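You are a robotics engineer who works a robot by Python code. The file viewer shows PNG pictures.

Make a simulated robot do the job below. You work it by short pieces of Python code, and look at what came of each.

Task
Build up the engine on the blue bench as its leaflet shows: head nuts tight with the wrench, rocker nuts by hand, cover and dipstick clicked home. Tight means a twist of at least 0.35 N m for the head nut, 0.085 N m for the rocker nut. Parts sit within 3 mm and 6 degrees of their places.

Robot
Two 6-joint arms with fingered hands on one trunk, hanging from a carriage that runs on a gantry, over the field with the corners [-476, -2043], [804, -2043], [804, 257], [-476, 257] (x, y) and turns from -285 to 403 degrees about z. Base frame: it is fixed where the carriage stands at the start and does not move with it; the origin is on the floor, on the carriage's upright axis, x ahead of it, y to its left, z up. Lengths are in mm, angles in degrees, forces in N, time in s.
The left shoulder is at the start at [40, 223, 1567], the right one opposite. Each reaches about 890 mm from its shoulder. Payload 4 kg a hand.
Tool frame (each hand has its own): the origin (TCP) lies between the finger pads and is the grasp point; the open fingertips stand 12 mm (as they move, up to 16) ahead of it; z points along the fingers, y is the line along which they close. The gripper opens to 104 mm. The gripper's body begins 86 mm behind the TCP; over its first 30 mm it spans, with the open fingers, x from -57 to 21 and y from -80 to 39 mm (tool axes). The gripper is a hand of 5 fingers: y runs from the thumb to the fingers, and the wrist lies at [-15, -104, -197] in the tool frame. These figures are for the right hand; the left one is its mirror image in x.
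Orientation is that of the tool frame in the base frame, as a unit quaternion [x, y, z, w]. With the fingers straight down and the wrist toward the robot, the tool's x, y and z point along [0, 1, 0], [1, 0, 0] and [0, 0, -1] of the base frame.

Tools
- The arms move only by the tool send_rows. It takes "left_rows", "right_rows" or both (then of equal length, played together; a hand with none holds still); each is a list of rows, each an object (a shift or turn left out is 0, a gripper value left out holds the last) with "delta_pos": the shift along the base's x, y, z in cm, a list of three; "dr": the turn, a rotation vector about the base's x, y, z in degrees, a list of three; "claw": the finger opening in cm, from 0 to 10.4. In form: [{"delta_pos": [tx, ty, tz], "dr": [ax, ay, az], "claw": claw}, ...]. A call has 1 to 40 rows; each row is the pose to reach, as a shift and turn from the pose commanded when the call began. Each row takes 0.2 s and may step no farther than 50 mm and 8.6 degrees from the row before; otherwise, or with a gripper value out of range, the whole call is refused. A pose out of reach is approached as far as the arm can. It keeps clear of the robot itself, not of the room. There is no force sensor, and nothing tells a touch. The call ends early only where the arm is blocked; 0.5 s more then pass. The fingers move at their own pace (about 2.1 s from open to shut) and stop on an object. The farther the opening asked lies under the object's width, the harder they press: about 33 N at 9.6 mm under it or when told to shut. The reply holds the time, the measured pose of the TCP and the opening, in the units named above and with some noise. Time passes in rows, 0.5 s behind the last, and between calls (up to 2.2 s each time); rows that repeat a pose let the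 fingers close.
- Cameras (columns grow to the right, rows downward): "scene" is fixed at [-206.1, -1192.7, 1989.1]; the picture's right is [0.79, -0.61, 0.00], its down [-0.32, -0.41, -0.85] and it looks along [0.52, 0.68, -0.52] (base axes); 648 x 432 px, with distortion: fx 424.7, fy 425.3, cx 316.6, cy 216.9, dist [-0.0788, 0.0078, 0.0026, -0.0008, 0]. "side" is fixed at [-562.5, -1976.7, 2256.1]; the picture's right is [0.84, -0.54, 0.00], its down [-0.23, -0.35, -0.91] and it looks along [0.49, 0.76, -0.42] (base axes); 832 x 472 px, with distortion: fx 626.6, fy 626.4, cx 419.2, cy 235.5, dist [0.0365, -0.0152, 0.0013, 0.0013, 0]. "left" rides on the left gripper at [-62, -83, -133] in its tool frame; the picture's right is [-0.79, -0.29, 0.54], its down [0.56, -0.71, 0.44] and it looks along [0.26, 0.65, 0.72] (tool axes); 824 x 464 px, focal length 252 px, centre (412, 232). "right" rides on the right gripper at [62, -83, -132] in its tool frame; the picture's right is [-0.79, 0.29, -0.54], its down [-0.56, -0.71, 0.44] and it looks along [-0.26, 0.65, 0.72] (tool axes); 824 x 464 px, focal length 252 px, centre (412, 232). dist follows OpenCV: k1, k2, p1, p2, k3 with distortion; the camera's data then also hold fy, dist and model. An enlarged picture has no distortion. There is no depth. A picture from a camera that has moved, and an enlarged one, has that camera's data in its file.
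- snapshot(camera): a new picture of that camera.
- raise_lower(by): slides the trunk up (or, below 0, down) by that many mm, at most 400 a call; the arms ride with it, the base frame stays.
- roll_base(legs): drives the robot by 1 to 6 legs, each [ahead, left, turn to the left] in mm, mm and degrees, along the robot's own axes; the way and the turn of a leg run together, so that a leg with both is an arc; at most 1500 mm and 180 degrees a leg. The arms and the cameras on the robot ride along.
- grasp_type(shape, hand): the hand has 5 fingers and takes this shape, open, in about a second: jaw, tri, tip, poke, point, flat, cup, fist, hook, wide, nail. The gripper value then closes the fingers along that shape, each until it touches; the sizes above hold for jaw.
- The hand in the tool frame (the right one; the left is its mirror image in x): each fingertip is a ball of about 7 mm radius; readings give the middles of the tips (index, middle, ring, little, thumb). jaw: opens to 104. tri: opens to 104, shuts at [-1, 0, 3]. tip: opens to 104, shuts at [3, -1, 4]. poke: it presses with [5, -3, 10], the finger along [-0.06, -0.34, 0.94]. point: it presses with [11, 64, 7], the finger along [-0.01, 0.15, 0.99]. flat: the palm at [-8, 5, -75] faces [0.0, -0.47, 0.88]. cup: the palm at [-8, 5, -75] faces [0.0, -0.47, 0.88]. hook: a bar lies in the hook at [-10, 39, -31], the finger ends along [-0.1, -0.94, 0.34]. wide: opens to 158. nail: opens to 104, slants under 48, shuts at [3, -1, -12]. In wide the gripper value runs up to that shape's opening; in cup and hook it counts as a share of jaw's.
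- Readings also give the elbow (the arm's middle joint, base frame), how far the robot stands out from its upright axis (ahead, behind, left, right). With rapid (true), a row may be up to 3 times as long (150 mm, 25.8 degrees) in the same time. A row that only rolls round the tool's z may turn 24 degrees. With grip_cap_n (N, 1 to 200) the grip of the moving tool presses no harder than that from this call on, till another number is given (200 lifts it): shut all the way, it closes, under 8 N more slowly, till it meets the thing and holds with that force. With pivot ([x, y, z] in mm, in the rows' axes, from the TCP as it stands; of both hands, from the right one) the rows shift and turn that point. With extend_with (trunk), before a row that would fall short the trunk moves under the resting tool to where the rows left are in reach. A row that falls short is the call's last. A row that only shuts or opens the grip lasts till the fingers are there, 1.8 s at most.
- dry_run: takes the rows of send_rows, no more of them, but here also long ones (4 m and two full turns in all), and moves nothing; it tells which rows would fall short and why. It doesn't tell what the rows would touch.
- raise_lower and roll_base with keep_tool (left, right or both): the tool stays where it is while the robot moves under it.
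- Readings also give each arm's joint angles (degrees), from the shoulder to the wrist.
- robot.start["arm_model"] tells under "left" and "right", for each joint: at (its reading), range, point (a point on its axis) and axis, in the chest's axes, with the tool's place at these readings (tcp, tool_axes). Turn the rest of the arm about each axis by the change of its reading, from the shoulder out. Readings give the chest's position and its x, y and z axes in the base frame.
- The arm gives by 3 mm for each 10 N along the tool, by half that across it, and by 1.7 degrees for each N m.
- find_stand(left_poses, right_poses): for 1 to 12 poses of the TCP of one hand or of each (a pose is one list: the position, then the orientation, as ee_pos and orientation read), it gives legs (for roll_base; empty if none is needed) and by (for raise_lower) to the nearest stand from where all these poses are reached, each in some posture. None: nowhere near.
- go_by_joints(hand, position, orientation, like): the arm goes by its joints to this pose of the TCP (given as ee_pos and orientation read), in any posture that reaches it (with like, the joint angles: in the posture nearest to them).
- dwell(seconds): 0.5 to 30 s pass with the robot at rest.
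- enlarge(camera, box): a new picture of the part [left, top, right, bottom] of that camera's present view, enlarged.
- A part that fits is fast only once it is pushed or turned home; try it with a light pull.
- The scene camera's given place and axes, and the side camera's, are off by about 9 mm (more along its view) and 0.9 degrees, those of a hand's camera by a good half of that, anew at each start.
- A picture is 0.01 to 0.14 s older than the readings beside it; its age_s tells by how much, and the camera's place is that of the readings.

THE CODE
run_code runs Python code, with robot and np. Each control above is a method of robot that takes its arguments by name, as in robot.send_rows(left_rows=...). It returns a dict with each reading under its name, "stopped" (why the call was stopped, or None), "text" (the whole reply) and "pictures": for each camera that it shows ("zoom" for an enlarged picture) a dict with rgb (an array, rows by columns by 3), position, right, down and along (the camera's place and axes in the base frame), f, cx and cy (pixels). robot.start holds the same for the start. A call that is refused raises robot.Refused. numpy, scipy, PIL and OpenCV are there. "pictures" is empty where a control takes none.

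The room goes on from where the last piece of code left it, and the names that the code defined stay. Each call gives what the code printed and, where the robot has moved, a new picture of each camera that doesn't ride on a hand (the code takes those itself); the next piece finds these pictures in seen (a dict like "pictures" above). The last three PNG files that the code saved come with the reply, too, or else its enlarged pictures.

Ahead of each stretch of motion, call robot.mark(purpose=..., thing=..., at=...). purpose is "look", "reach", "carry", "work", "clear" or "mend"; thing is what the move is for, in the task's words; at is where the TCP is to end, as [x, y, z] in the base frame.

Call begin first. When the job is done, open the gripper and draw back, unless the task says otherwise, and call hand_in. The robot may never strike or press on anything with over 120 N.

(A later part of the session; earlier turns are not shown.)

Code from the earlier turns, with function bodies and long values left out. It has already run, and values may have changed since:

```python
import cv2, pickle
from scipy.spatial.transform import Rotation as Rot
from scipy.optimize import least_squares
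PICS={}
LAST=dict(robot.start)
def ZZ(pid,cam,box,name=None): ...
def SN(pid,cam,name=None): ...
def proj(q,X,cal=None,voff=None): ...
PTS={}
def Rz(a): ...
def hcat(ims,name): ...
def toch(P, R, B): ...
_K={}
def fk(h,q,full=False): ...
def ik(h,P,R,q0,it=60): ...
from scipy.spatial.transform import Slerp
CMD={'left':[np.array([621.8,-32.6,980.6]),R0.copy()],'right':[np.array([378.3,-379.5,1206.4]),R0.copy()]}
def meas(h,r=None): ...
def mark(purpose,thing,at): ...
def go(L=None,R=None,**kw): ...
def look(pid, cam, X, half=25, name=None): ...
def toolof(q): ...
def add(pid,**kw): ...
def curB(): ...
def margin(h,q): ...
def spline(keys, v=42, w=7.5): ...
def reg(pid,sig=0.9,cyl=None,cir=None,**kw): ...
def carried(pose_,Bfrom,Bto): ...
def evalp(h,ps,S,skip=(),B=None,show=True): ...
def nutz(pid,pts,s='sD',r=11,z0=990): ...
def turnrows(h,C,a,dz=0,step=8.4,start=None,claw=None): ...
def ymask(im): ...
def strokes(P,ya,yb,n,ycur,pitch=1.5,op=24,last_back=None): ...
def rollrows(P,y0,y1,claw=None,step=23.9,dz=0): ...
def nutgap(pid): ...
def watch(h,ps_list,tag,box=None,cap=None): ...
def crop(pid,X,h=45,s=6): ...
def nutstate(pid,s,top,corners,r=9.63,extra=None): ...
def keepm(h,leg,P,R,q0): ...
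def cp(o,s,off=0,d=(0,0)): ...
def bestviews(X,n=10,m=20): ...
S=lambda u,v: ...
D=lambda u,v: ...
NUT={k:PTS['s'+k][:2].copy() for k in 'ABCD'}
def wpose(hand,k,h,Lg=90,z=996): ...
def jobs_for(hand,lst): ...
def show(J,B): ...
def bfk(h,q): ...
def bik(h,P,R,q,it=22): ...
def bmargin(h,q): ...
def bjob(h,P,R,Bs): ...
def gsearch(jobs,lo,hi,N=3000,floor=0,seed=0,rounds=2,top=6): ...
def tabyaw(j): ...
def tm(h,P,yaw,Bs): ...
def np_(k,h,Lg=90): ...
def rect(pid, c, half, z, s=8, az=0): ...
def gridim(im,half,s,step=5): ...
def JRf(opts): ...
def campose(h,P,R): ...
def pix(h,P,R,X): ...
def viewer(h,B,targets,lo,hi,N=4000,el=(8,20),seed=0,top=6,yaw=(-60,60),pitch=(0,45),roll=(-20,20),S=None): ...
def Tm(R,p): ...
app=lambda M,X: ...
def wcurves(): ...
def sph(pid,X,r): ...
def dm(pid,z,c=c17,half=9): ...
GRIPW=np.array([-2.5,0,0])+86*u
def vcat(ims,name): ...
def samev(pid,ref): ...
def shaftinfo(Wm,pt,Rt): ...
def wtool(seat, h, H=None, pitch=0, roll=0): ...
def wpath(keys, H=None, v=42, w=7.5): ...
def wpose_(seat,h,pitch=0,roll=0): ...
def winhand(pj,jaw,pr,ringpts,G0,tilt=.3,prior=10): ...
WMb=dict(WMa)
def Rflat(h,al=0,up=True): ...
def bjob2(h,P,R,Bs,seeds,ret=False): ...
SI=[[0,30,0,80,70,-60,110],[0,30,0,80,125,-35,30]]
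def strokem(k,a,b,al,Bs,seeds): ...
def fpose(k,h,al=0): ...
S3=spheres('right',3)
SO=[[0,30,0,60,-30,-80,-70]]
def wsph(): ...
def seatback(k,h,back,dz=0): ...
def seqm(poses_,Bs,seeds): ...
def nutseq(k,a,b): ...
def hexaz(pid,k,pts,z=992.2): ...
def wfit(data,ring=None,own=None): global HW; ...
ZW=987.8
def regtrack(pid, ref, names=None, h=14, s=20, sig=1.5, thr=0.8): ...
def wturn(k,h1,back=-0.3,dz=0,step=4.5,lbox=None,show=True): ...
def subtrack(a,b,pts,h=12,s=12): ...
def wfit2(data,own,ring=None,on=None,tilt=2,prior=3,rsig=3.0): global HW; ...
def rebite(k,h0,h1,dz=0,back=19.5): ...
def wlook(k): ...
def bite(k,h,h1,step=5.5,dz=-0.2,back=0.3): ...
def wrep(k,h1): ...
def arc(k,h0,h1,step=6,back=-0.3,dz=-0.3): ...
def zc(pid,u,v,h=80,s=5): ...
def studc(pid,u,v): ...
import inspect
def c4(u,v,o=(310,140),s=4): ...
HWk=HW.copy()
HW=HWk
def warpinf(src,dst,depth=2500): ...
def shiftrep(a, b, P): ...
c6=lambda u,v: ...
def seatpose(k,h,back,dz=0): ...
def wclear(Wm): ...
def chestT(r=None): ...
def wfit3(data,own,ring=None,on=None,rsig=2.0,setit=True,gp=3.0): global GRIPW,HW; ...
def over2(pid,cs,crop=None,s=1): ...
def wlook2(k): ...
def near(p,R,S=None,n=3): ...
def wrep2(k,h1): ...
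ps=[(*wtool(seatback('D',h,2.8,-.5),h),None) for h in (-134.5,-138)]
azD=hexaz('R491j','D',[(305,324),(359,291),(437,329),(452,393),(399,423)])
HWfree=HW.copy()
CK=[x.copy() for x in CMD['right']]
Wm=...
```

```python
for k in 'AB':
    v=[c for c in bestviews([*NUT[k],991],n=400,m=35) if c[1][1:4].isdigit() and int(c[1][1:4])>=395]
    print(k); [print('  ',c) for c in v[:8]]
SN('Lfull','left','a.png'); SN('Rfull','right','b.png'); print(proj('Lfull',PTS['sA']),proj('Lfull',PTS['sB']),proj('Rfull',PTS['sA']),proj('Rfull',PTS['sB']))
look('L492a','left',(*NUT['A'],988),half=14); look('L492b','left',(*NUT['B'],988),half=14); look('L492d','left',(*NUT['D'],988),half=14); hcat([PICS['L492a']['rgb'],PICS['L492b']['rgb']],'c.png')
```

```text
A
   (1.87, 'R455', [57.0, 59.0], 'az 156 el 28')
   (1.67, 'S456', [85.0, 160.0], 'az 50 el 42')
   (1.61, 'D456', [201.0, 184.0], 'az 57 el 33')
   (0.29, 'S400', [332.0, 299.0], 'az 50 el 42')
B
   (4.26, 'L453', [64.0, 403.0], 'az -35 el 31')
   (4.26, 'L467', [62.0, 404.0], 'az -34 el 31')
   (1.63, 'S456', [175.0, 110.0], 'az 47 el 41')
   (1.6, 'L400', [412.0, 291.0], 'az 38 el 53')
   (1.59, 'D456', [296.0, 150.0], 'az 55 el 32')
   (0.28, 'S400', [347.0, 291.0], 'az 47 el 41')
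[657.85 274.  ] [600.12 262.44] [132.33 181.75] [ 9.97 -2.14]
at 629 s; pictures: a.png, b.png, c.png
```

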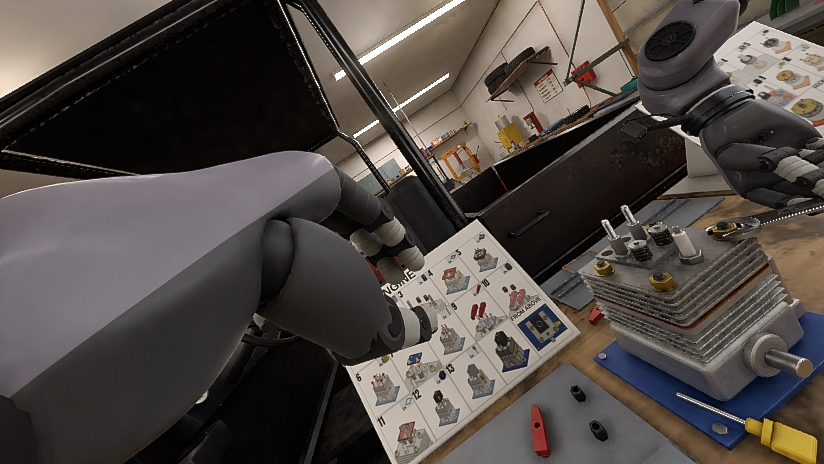

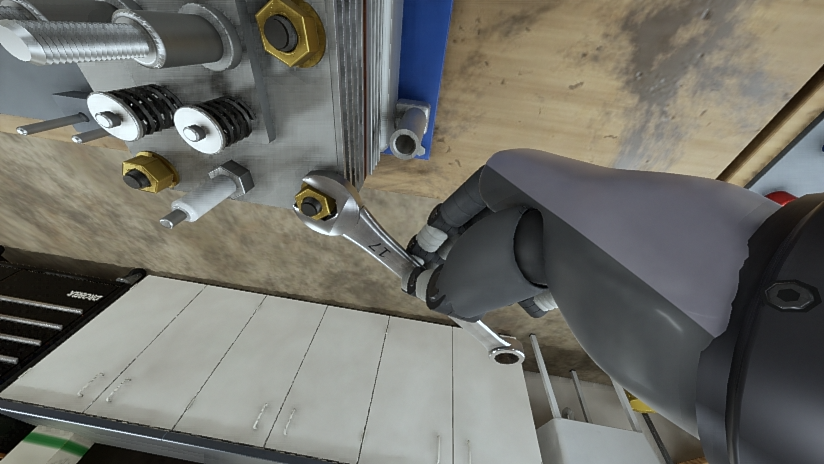

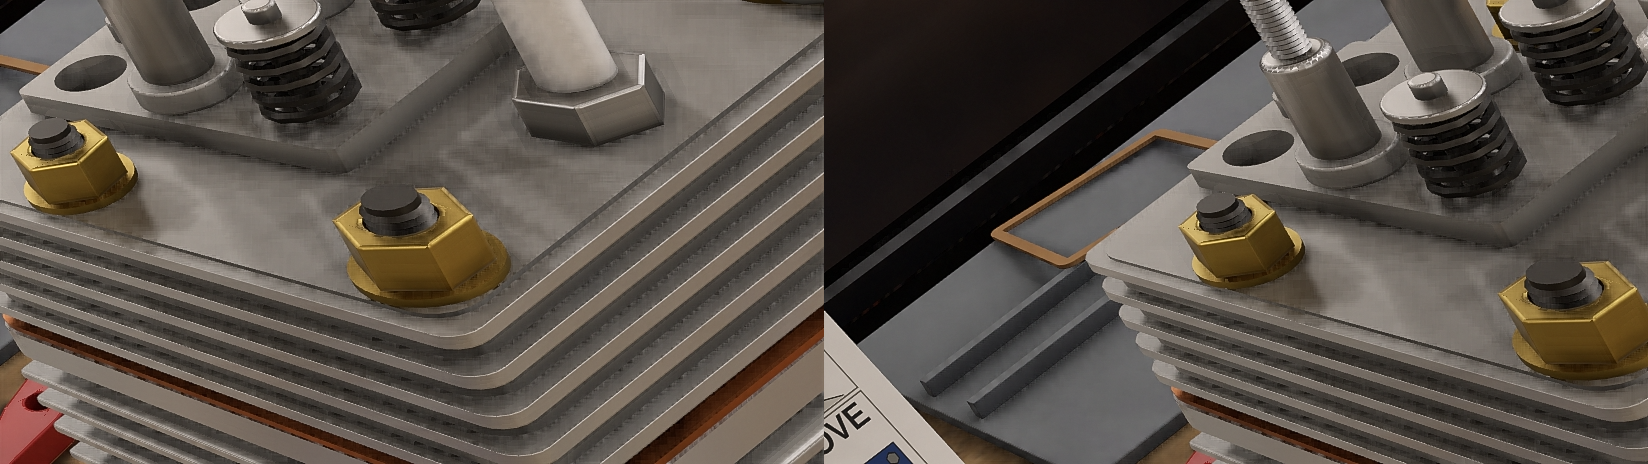

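```python
pm,Rm=meas('right'); p0,R0_=CMD['right']; hw=-130.4
tang=Rz(hw)@np.array([0,1,0.]); out=np.array([np.cos(np.radians(hw+15-1.5)),np.sin(np.radians(hw+15-1.5)),0])
p1=p0+tang*7.5+[0,0,.5]; 
ps=[(p0+tang*4,R0_,None),(p1,R0_,None),(p1+out*7+[0,0,1],R0_,None),(p1+out*18+[0,0,3],R0_,None),(p1+out*34+[-4,0,12],R0_,None),(p1+out*50+[-14,0,32],R0_,None)]
evalp('right',ps,S3)
mark('clear','wrench off head nut D',ps[-1][0]); go(None,ps); wlook2('D')
```

```text
[ 451. -502.  989.] -40 m 33 step 1 (np.float64(36.1), 'engine') [-28.  20.   0.  95.  62. -72.  79.]
[ 454. -504.  989.] -40 m 34 step 1 (np.float64(37.1), 'engine') [-28.  21.   0.  95.  63. -72.  79.]
[ 450. -511.  990.] -40 m 33 step 1 (np.float64(44.0), 'engine') [-29.  21.   0.  96.  63. -71.  79.]
[ 445. -520.  992.] -40 m 31 step 2 (np.float64(55.0), 'engine') [-31.  22.   0.  97.  64. -70.  79.]
[ 434. -535. 1001.] -40 m 28 step 4 (np.float64(72.7), 'engine') [-34.  22.   0. 101.  64. -69.  80.]
[ 417. -549. 1021.] -40 m 22 step 6 (np.float64(95.0), 'engine') [-40.  23.   0. 107.  64. -68.  82.]
min margin 22.1 max step 6 min clear 36.1
right t 630.5 pos [ 415.4 -550.4 1022.1] yaw -39.6 err [-1.53 -1.49  0.84] [-0.06  0.01  0.34] gap 0.0 q [-40, 24, 0, 108, 64, -68, 82]
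pics 492 [[6.4, 8.1, 3.8], [-9.8, 2.2, 2.9], [5.9, -1.1, 1.1]] [164.0, -561.5, 1618.3] [165.1, -558.8, 60.4]
at 630 s; pictures: scene, side, a.png
```

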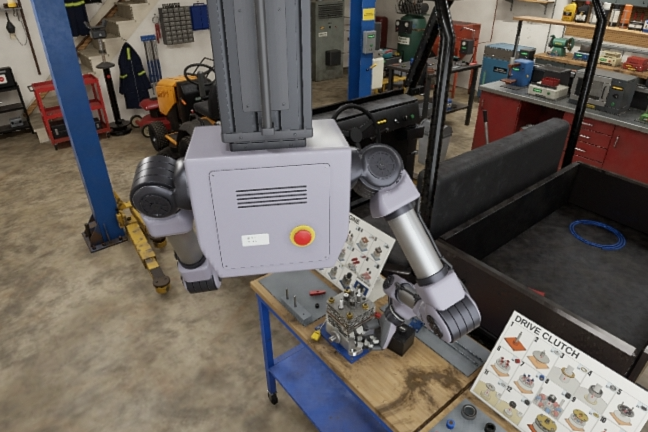

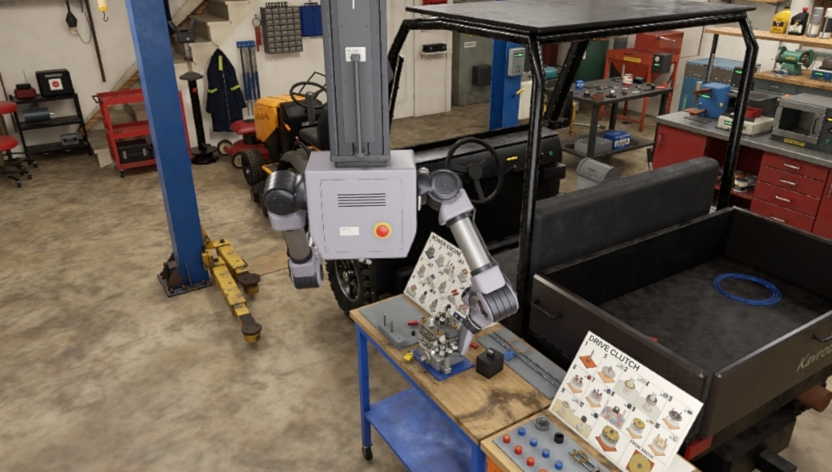

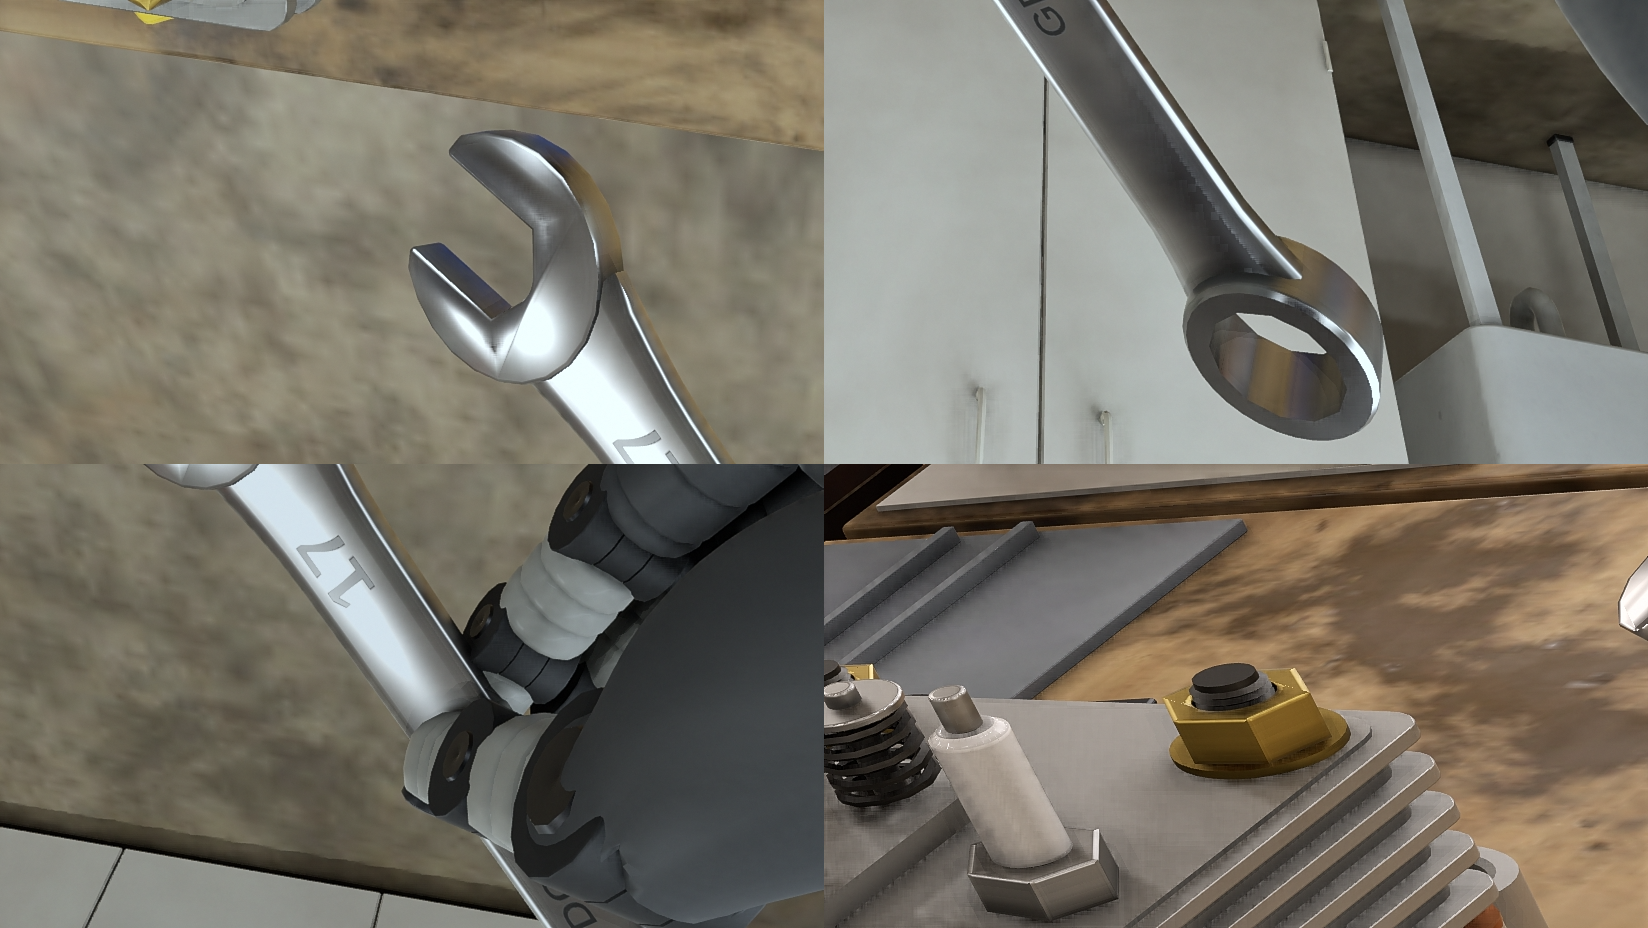

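```python
SN('L492f','left'); look('L492g','left',CMD['right'][0],half=60); look('L492h','left',CMD['right'][0],half=20); SN('R492f','right')
vcat([np.hstack([PICS['L492f']['rgb'],PICS['R492f']['rgb']]),np.hstack([PICS['L492g']['rgb'],PICS['L492h']['rgb']])],'a.png')
Wm=wfit3({'R492j':dict(tipR=(450,153),tipL=(413,249),inL=(492,320),inR=(533,230))},'R492j',('R492r',(458,366)),setit=False)
```

```text
seat [ 459.7 -492.3  986.3] h -128.3 roll -1.1 pitch -26.0 grip in tool [-6.7 -2.6  1.7] res [-0.3  2.1  0.2 -0.5 -0.1 -0.1  0.4 -0.5 -0.1 -0.2]
tips in shaft frame [[16.4, 1.3, -4.1], [-0.8, -0.2, -5.3], [12.1, 0.5, 4.5]] turn in hand [ 8.1 20.6 -3.2]
at 630 s; pictures: a.png
```

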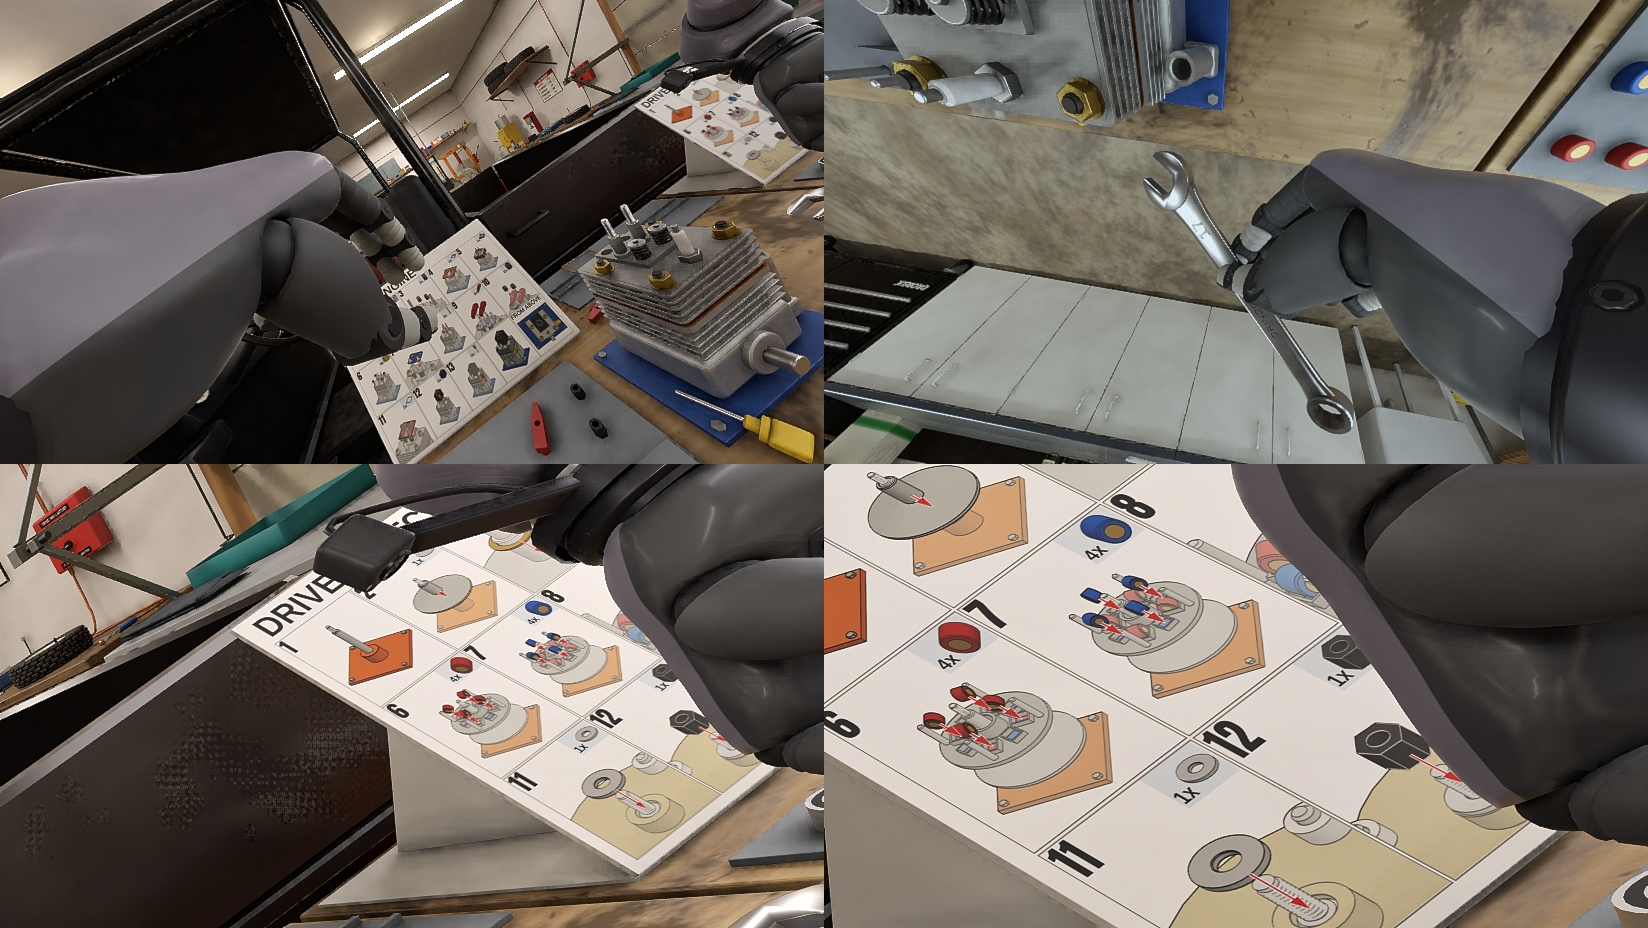

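```python
pt,Rt=toolof('R492j'); Htilt=np.linalg.inv(Tm(Rt,pt))@Wm
def Hmix(t):
    G=Tm(np.eye(3),GRIPW+12*np.array([np.cos(np.radians(-15)),np.sin(np.radians(-15)),0])); A=HWfree@G; Bm=Htilt@G
    R=Slerp([0,1],Rot.from_matrix([A[:3,:3],Bm[:3,:3]]))(t).as_matrix(); return Tm(R,A[:3,3]*(1-t)+Bm[:3,3]*t)@np.linalg.inv(G)
def jobsAB(H):
    o=[]
    for k,a,b in (('A',128,75),('B',79,28)):
        o+=[wtool(seatback(k,a,28,4),a,H)]+[wtool(seatback(k,h,0),h,H) for h in np.linspace(a,b,4)]
    return o
rng=np.random.default_rng(1); lo=np.array([-250,-650,10,1420.]); hi=np.array([200,-50,110,1625.])
Bs=lo+(hi-lo)*rng.random((3000,4))
MM={}
for n,H in (('free',HWfree),('mid',Hmix(.5)),('tilt',Htilt)):
    m,Q=seqm(jobsAB(H),Bs,SO); MM[n]=m; ix=np.argsort(-m)[:4]; print(n); [print('  ',Bs[j].round(0),m[j].round(1),Q[j].round(0)) for j in ix]
m=np.minimum(np.minimum(MM['free'],MM['mid']),MM['tilt']); ix=np.argsort(-m)[:6]; [print('all',Bs[j].round(0),m[j].round(1)) for j in ix]
for n,H in (('free',HWfree),('tilt',Htilt)): print(n,[near(*x,n=1)[0][:2] for x in jobsAB(H)])
```

```text
free
   [ -66. -593.   86. 1480.] 24.7 [ 26.  29.   0.  40. -11. -86. -63.]
   [ -44. -510.   80. 1525.] 23.1 [ 16.  24.   0.  51. -14. -85. -61.]
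   [ -12. -644.   91. 1493.] 21.9 [ 25.  27.   0.  40. -11. -89. -57.]
   [  -3. -559.   92. 1556.] 21.7 [  8.  28.   0.  52.  -5. -86. -51.]
mid
   [ -93. -426.   69. 1478.] 20.8 [ 32.  24.   0.  36. -15. -89. -78.]
   [ -23. -515.   93. 1538.] 18.0 [  7.  35.   0.  49.  11. -93. -60.]
   [-113. -308.   60. 1498.] 17.7 [ 28.  23.   0.  37. -17. -83. -83.]
   [ -99. -449.   68. 1448.] 16.8 [ 38.  22.   0.  32. -19. -91. -80.]
tilt
   [ -17. -323.   75. 1563.] 13.9 [ 11.  28.   0.  43.   2. -93. -75.]
   [  10. -199.   57. 1597.] 13.7 [ 15.  18.   0.  37. -15. -84. -81.]
   [ -12. -393.   81. 1565.] 13.0 [ 18.  28.   0.  32.   3. -91. -73.]
   [ -18. -276.   59. 1526.] 12.7 [ 20.  19.   0.  46. -15. -97. -84.]
all [  15. -450.   90. 1576.] 9.9
all [  27. -502.   91. 1545.] 7.9
all [  10. -413.   84. 1585.] 7.3
all [ -56. -399.   71. 1466.] 7.1
all [ -12. -393.   81. 1565.] 6.8
all [  -9. -388.   70. 1522.] 6.6
free [(59.8, 'engine'), (31.8, 'engine'), (31.2, 'engine'), (32.8, 'engine'), (36.4, 'engine'), (53.1, 'engine'), (25.1, 'engine'), (33.8, 'engine'), (22.9, 'engine'), (15.4, 'engine')]
tilt [(62.1, 'engine'), (34.1, 'engine'), (34.5, 'engine'), (36.1, 'engine'), (40.2, 'engine'), (66.5, 'engine'), (38.5, 'engine'), (37.5, 'engine'), (26.5, 'engine'), (19.4, 'engine')]
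at 630 s; pictures: none, as the robot has not moved
```

```python
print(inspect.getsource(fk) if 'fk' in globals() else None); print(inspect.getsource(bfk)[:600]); print(_K['right'][7].T)
def wsph(H):
    u=np.array([np.cos(np.radians(165)),np.sin(np.radians(165)),0]); X=[[0,0,0,21]]+[[*(np.array([-2.5,0,0])+s*u),10] for s in range(25,175,18)]+[[-179.1,47.3,0,16]]
    X=np.array(X,float); return np.c_[app(H,X[:,:3]),X[:,3]]
# refine the stand for the relaxed grip, keeping some margin for a half tilted one
b=np.array([[-44,-510,80,1525],[-66,-593,86,1480],[-3,-559,92,1556],[-23,-515,93,1538.]]); Bs=np.r_[b,b[rng.integers(4,size=1500)]+rng.normal(size=(1500,4))*[40,50,7,30]]
m1,Q1=seqm(jobsAB(HWfree),Bs,SO); m2,_=seqm(jobsAB(Hmix(.5)),Bs,SO); m3,_=seqm(jobsAB(Htilt),Bs,SO)
sc=np.minimum(m1,m2+3); ix=np.argsort(-sc)[:10]
for j in ix: print(Bs[j].round(0),m1[j].round(0),m2[j].round(0),m3[j].round(0))
```

```text
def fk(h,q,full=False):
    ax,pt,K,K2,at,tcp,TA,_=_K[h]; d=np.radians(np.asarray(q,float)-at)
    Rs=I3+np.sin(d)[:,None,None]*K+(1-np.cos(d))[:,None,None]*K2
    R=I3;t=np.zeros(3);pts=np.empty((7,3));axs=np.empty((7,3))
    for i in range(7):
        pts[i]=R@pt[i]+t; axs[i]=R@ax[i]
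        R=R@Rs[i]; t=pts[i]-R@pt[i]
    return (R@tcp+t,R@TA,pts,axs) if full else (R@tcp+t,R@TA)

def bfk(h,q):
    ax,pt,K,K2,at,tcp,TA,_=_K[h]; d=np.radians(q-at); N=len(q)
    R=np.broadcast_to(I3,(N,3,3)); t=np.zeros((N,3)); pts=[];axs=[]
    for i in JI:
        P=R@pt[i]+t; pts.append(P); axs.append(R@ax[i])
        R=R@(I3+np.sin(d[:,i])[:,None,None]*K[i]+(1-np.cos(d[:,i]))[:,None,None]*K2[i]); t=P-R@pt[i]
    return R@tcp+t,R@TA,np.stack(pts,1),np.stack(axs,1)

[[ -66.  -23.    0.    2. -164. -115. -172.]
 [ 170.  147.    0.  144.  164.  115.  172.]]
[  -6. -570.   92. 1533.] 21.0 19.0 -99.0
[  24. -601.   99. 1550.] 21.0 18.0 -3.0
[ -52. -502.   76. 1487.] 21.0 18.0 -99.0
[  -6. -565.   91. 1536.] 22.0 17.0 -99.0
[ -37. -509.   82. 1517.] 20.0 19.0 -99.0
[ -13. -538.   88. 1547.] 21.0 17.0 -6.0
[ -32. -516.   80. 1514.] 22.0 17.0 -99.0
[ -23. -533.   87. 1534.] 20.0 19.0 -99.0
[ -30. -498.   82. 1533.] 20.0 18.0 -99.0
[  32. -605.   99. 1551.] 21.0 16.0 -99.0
at 630 s; pictures: none, as the robot has not moved
```

```python
S2=[-15,-540,88,1540]; B0=curB()
q0=np.array(LAST['right_joint angles']); 
preA=wtool(seatback('A',128,45,22),128,HWfree); q1,e=ik('right',*toch(*preA,S2),np.array([5,25,0,55,-10,-86,-55.])); print(q1.round(0),e,margin('right',q1))
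def chw(p,R,B): return Rz(B[2])@p+[B[0],B[1],B[3]],Rz(B[2])@R
SW=np.r_[S3,wsph(HWfree),wsph(Htilt)]
for t in np.linspace(0,1,13):
    q=q0+(q1-q0)*t; p,R=chw(*fk('right',q),B0); print('%.2f'%t,p.round(0),'z',R[:,2].round(2),'y',R[:,1].round(2),near(p,R,SW,1)[0][:2],q.round(0))
pe=chw(*fk('right',q1),B0)
for t in np.linspace(0,1,7):
    B=np.array(B0)+(np.array([*S2[:3],B0[3]])-B0)*t; p,R=carried(pe,B0,B); print(B.round(0),p.round(0),near(p,R,SW,1)[0][:2],carried(CMD['left'],B0,B)[0].round(0))
```

```text
[ -38.   10.    0.  109.  -26.  -41. -122.] 0.044470479562123875 22.838283072051823
0.00 [ 415. -551. 1023.] z [-0.84  0.5  -0.22] y [ 0.17 -0.14 -0.97] (20.0, 'engine') [-40.  24.   0. 108.  64. -68.  82.]
0.08 [ 425. -560. 1011.] z [-0.88  0.32 -0.34] y [ 0.38  0.07 -0.92] (18.4, 'engine') [-40.  23.   0. 108.  56. -65.  65.]
0.17 [ 438. -570. 1000.] z [-0.86  0.13 -0.49] y [ 0.51  0.3  -0.81] (24.0, 'engine') [-40.  21.   0. 108.  49. -63.  48.]
0.25 [ 457. -580.  989.] z [-0.75 -0.05 -0.65] y [ 0.54  0.52 -0.66] (33.2, 'engine') [-40.  20.   0. 108.  41. -61.  31.]
0.33 [ 480. -589.  980.] z [-0.57 -0.21 -0.79] y [ 0.47  0.71 -0.52] (45.2, 'engine') [-40.  19.   0. 108.  34. -59.  14.]
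0.42 [ 507. -597.  975.] z [-0.32 -0.32 -0.89] y [ 0.31  0.85 -0.42] (60.2, 'engine') [-39.  18.   0. 108.  26. -57.  -3.]
0.50 [ 538. -600.  976.] z [-0.03 -0.38 -0.93] y [ 0.11  0.92 -0.38] (40.0, 'cover') [-39.  17.   0. 108.  19. -54. -20.]
0.58 [ 571. -599.  983.] z [ 0.26 -0.37 -0.89] y [-0.11  0.91 -0.41] (51.7, 'cover') [-39.  16.   0. 108.  11. -52. -37.]
0.67 [ 602. -592.  996.] z [ 0.53 -0.29 -0.8 ] y [-0.31  0.81 -0.5 ] (76.3, 'cover') [-39.  14.   0. 108.   4. -50. -54.]
0.75 [ 629. -581. 1015.] z [ 0.74 -0.15 -0.66] y [-0.43  0.64 -0.63] (56.6, 'cover') [-39.  13.   0. 109.  -4. -48. -71.]
0.83 [ 652. -564. 1039.] z [ 0.87  0.03 -0.49] y [-0.46  0.42 -0.78] (58.4, 'cover') [-38.  12.   0. 109. -11. -45. -88.]
0.92 [ 666. -544. 1064.] z [ 0.91  0.24 -0.34] y [-0.38  0.17 -0.91] (87.7, 'cover') [ -38.   11.    0.  109.  -19.  -43. -105.]
1.00 [ 673. -521. 1090.] z [ 0.87  0.45 -0.22] y [-0.21 -0.07 -0.98] (80.3, 'rs2') [ -38.   10.    0.  109.  -26.  -41. -122.]
[ 164. -562.   60. 1618.] [ 673. -521. 1090.] (80.3, 'rs2') [ 416. -128. 1170.]
[ 134. -558.   65. 1618.] [ 639. -476. 1090.] (46.7, 'rs1') [ 351. -106. 1170.]
[ 104. -554.   70. 1618.] [ 601. -433. 1090.] (23.7, 'rs2') [ 284.  -86. 1170.]
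[  74. -551.   74. 1618.] [ 559. -390. 1090.] (19.9, 'rs2') [ 217.  -70. 1170.]
[  45. -547.   79. 1618.] [ 515. -348. 1090.] (-7.1, 'rs2') [ 148.  -56. 1170.]
[  15. -544.   83. 1618.] [ 468. -307. 1090.] (25.8, 'plug') [  78.  -46. 1170.]
[ -15. -540.   88. 1618.] [ 418. -268. 1090.] (49.3, 'nA') [   9.  -39. 1170.]
at 630 s; pictures: none, as the robot has not moved
```

```python
def jpath(h,q0,q1,B,dzf,t0,t1,n):
    out=[]
    for t in np.linspace(t0,t1,n+1)[1:]:
        p,R=chw(*fk(h,q0+(q1-q0)*t),B); out.append((p+dzf(t),R))
    return out
dzf=lambda t: np.array([45*np.sin(np.pi*min(1,t*1.3))**1,-15*np.sin(np.pi*t),75*np.sin(np.pi/2*min(1,t*3))+0*t])
keysT=jpath('right',q0,q1,B0,dzf,0,1,24)
ps=spline([tuple(CMD['right'])]+keysT[:4],v=42,w=7.8); o=evalp('right',ps,SW)
CMD_=CMD['right']; rest=spline([keysT[3]]+keysT[4:],v=42,w=8.0); print(len(rest)); 
q=np.array(LAST['right_joint angles']); ms=[]
for p,R,_ in ps+rest:
    q,e=ik('right',*toch(p,R,B0),q); ms.append((round(margin('right',q)),round(e,1),near(p,R,SW,1)[0][0]))
print(ms,q.round(0))
mark('carry','wrench to head nut A',keysT[-1][0]); go(None,ps); wlook2('D')
```

```text
[ 424. -554. 1028.] -17 m 21 step 4 (np.float64(18.7), 'engine') [-41.  25.   0. 110.  62. -66.  78.]
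[ 431. -559. 1035.] -1 m 20 step 4 (np.float64(23.5), 'engine') [-42.  27.   0. 112.  61. -65.  74.]
[ 440. -563. 1040.] 10 m 19 step 4 (np.float64(30.4), 'engine') [-43.  29.   0. 113.  60. -64.  70.]
[ 449. -568. 1045.] 18 m 18 step 4 (np.float64(38.2), 'nD') [-44.  31.   0. 115.  58. -63.  66.]
[ 458. -573. 1049.] 25 m 17 step 4 (np.float64(44.7), 'nD') [-45.  33.   0. 116.  57. -61.  61.]
[ 467. -577. 1053.] 30 m 16 step 4 (np.float64(51.4), 'nD') [-46.  35.   0. 117.  55. -60.  57.]
min margin 16.3 max step 4 min clear 18.7
27
[(21, np.float64(0.0), 18.7), (20, np.float64(0.0), 23.5), (19, np.float64(0.0), 30.4), (18, np.float64(0.0), 38.2), (17, np.float64(0.0), 44.7), (16, np.float64(0.0), 51.4), (15, np.float64(0.0), 58.6), (15, np.float64(0.0), 64.9), (14, np.float64(0.0), 70.2), (14, np.float64(0.0), 74.7), (14, np.float64(0.0), 78.3), (14, np.float64(0.0), 81.8), (14, np.float64(0.0), 85.9), (14, np.float64(0.0), 90.7), (14, np.float64(0.0), 95.7), (14, np.float64(0.0), 101.3), (14, np.float64(0.0), 107.3), (14, np.float64(0.0), 113.9), (14, np.float64(0.0), 120.4), (15, np.float64(0.0), 126.9), (15, np.float64(0.0), 126.6), (15, np.float64(0.0), 122.9), (15, np.float64(0.0), 120.6), (16, np.float64(0.0), 120.1), (16, np.float64(0.0), 121.2), (16, np.float64(0.0), 123.9), (15, np.float64(0.0), 129.1), (15, np.float64(0.0), 136.6), (15, np.float64(0.0), 136.1), (15, np.float64(0.0), 135.8), (15, np.float64(0.0), 135.7), (15, np.float64(0.0), 136.0), (15, np.float64(0.0), 131.1)] [ -42.   13.    0.  125.  -21.  -53. -126.]
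right t 632.2 pos [ 464.4 -578.8 1054.7] yaw 30.0 err [-2.36 -1.56  2.13] [-0.19 -0.11  0.1 ] gap 0.0 q [-46, 34, 0, 118, 55, -60, 58]
pics 493 [[5.8, -5.1, -1.0], [-9.6, 8.7, 5.4], [-13.8, -1.0, -1.0]] [165.2, -561.4, 1617.0] [165.2, -558.8, 60.4]
at 632 s; pictures: scene, side, a.png
```

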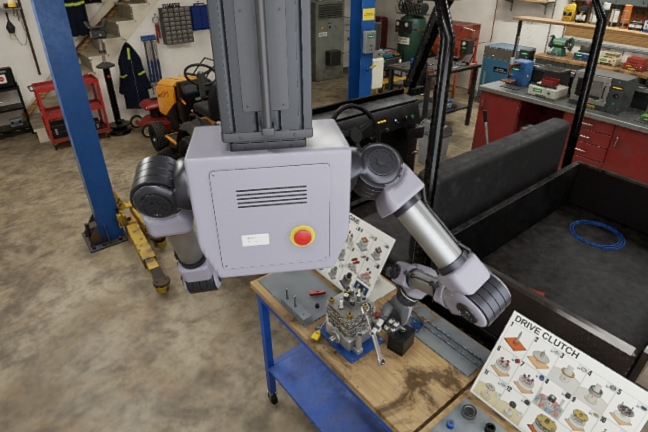

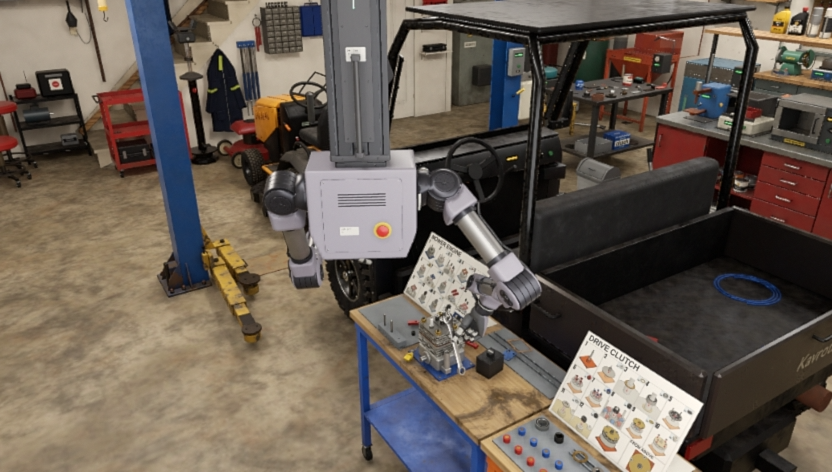

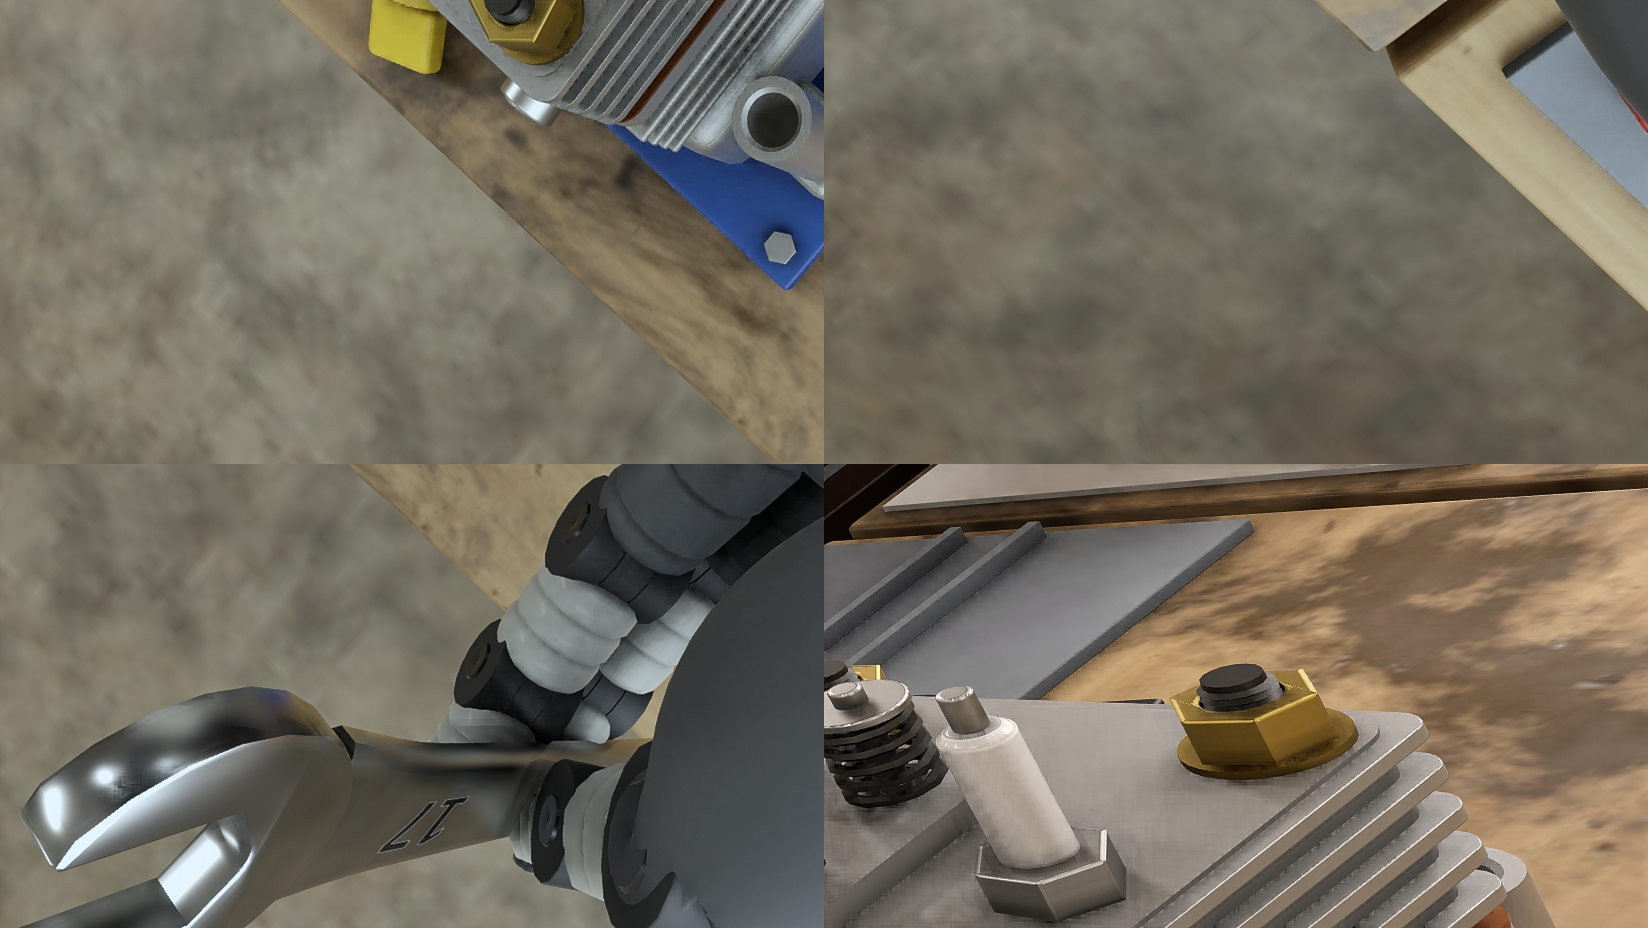

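```python
SN('R493f','right'); SN('L493f','left'); print(proj('L493f',CMD['right'][0])); look('S493','scene',CMD['right'][0],half=110); look('D493','side',CMD['right'][0],half=110); ZZ('R493u','right',[370,250,470,325])
vcat([np.hstack([PICS['R493f']['rgb'],PICS['R493u']['rgb']]),hcat([PICS['S493']['rgb'],PICS['D493']['rgb']],'b.png') if False else np.hstack([cv2.resize(PICS['S493']['rgb'],(696,464)),cv2.resize(PICS['D493']['rgb'],(818,464))])],'a.png'); print(LAST['text'])
```

```text
[838.79 102.29]
t: 632.2
left_ee_pos: [416.6, -127.0, 1170.7]
left_orientation: [0.757, 0.551, 0.187, 0.297]
left_finger_gap: 22.3
left_shape: tri
left_fingertips: [[-7.3, 18.2, 4.1], [10.3, 19.0, 4.1], [25.8, -7.6, -56.5], [42.1, -8.6, -61.7], [0.3, -19.8, 3.3]]
left_joint angles: [15.7, -4.8, 0.0, 82.5, 71.7, -81.2, -77.0]
left_elbow: [76.1, -324.1, 1296.4]
right_ee_pos: [464.4, -578.8, 1054.7]
right_orientation: [0.538, 0.677, -0.251, -0.434]
right_finger_gap: 0.0
right_shape: tri
right_fingertips: [[5.8, -5.1, -1.0], [-9.6, 8.7, 5.4], [-27.0, -3.7, -66.4], [-43.5, -6.8, -69.5], [-13.8, -1.0, -1.0]]
right_joint angles: [-46.2, 34.5, 0.0, 118.1, 54.7, -60.1, 57.7]
right_elbow: [458.9, -896.1, 1398.8]
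right joints allow a turn about the tool's z of: [60.0, -130.0]
trunk travel left (down, up): [-791.0, 9.0]
robot x, y, heading: [165.2, -558.8, 60.4]
stands out: [559.0, 220.0, 283.0, 492.0]
chest position: [165.2, -561.4, 1617.0]
chest axes: [[0.493, 0.87, -0.0001], [-0.87, 0.493, 0.0002], [0.0002, 0.0, 1.0]]
at 632 s; pictures: a.png
```

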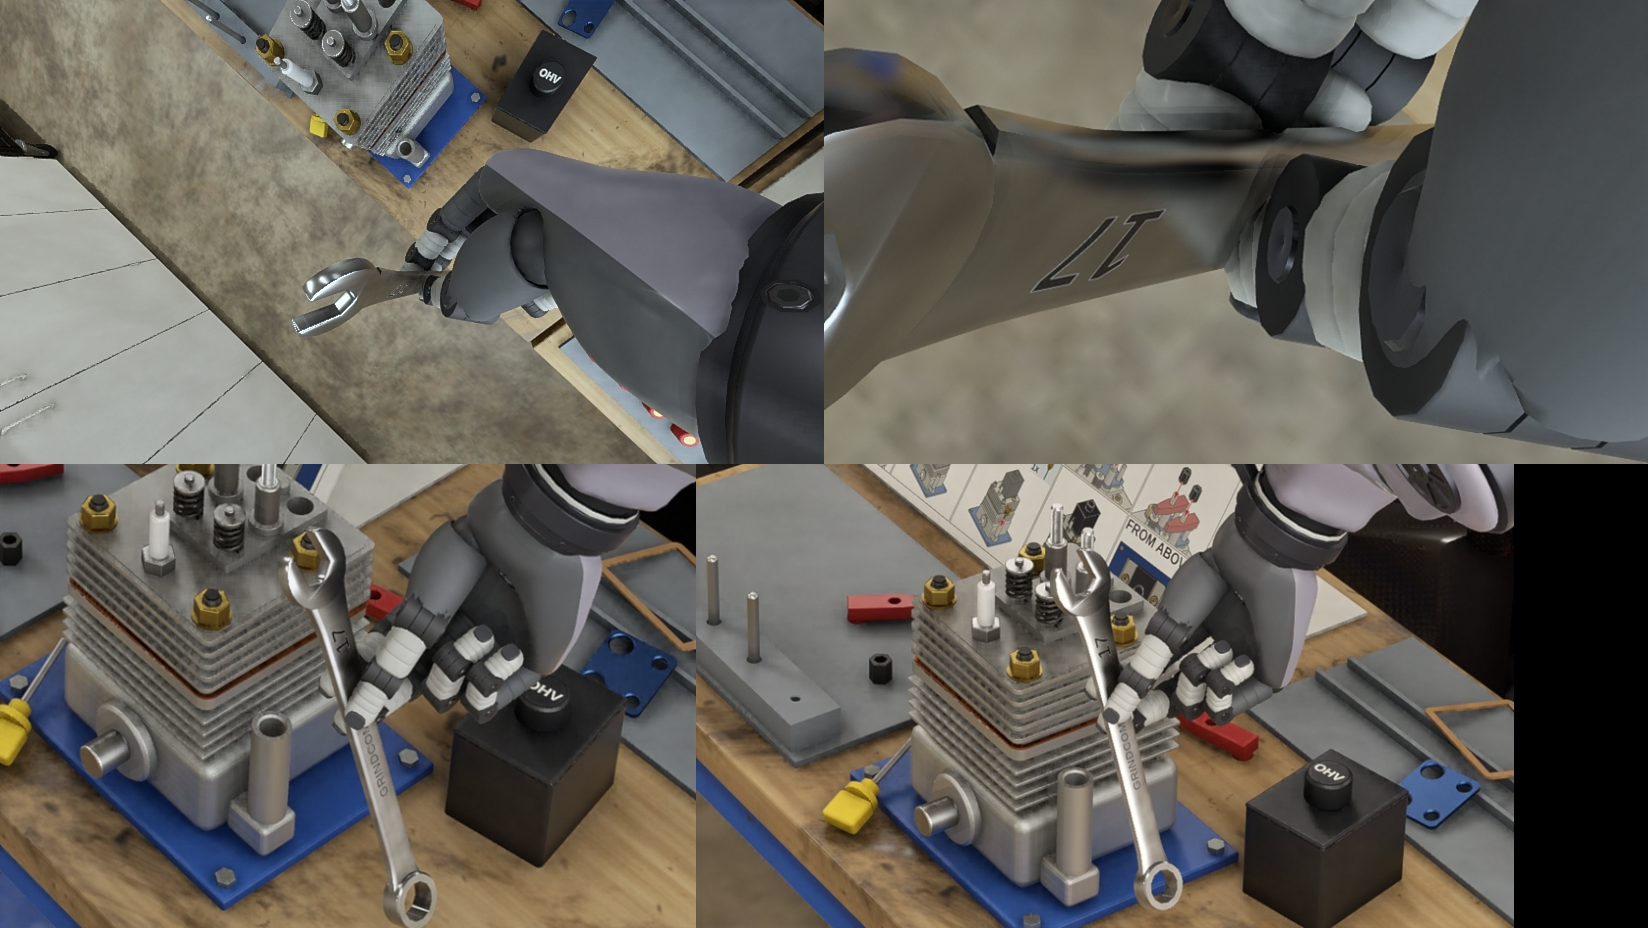

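```python
Hs=HW.copy(); 
G=Tm(np.eye(3),GRIPW+12*np.array([np.cos(np.radians(-15)),np.sin(np.radians(-15)),0]))
HW=Tm(Rot.from_euler('z',-42,degrees=True).as_matrix(),[-8,2,0])@HWfree
print(PICS['S493']['rgb'].shape,PICS['D493']['rgb'].shape)
def wfit4(data,own,H0,cir=None):
    pt,Rt=toolof(own); G0=Tm(Rt,pt)@H0
    def T(x): return Tm(cv2.Rodrigues(x[3:])[0]@G0[:3,:3],G0[:3,3]+x[:3])
    def res(x):
        M=T(x); out=[x[:3]/25,x[3:]/np.radians(20)]
        for pid,d in data.items():
            for k,uv in d.items(): out.append((proj(pid,app(M,WMb[k]))-np.array(uv)-.5)/(1.5 if pid[0] in 'RL' else 4))
        return np.concatenate(out)
    s=least_squares(res,np.zeros(6),x_scale=[1,1,1,.01,.01,.01],loss='soft_l1'); Wm=T(s.x); Ws=Wm[:3,:3]@Rz(-15); H=np.linalg.inv(Tm(Rt,pt))@Wm
    tips=np.array(LAST['right_fingertips'])[[0,1,4]]; S=H[:3,:3]@Rz(-15); g=app(H,GRIPW)
    print('seat',Wm[:3,3].round(1),'h %.1f roll %.1f pitch %.1f'%(np.degrees(np.arctan2(-Ws[1,0],-Ws[0,0])),np.degrees(np.arcsin(Ws[2,1])),np.degrees(np.arcsin(Ws[2,0]))),'res',s.fun[6:].round(1))
    print('tips in shaft frame',[(S.T@(t-g)).round(1).tolist() for t in tips],'turn in hand',np.degrees(Rot.from_matrix((np.linalg.inv(HWk)@H)[:3,:3]).as_rotvec()).round(1)); return Wm,H
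sx=PICS['S493']['rgb'].shape[1]/696; dx=PICS['D493']['rgb'].shape[1]/818
Wm,H42=wfit4({'R493t':dict(tipR=(61,407),inR=(244,357)),'R493f':dict(tipL=(301,332),inL=(349,312),tipR=(311,300)),'S493':dict(ring=(406*sx,436*sx)),'D493':dict(ring=((1162-696)*dx,423*dx))},'R493t',HW)
HW=Hs; cv_=[app(Wm,c) for c in wcurves()]
vcat([np.hstack([over2('R493t',cv_),over2('R493f',cv_)]),np.hstack([cv2.resize(over2('S493',cv_),(696,464)),cv2.resize(over2('D493',cv_),(818,464))])],'a.png')
```

```text
(436, 648, 3) (474, 832, 3)
seat [ 461.7 -554.  1120.4] h -88.0 roll 0.7 pitch 64.9 res [ 0.1  0.8  0.2 -3.8 -1.2 -1.1 -5.5  1.5  0.3  0.9  2.3  2.4 -0.2  0.9]
tips in shaft frame [[25.5, 0.4, -5.8], [3.9, -1.5, -5.1], [9.4, -1.7, 6.0]] turn in hand [  9.3 -51.8  -5.4]
at 632 s; pictures: a.png
```

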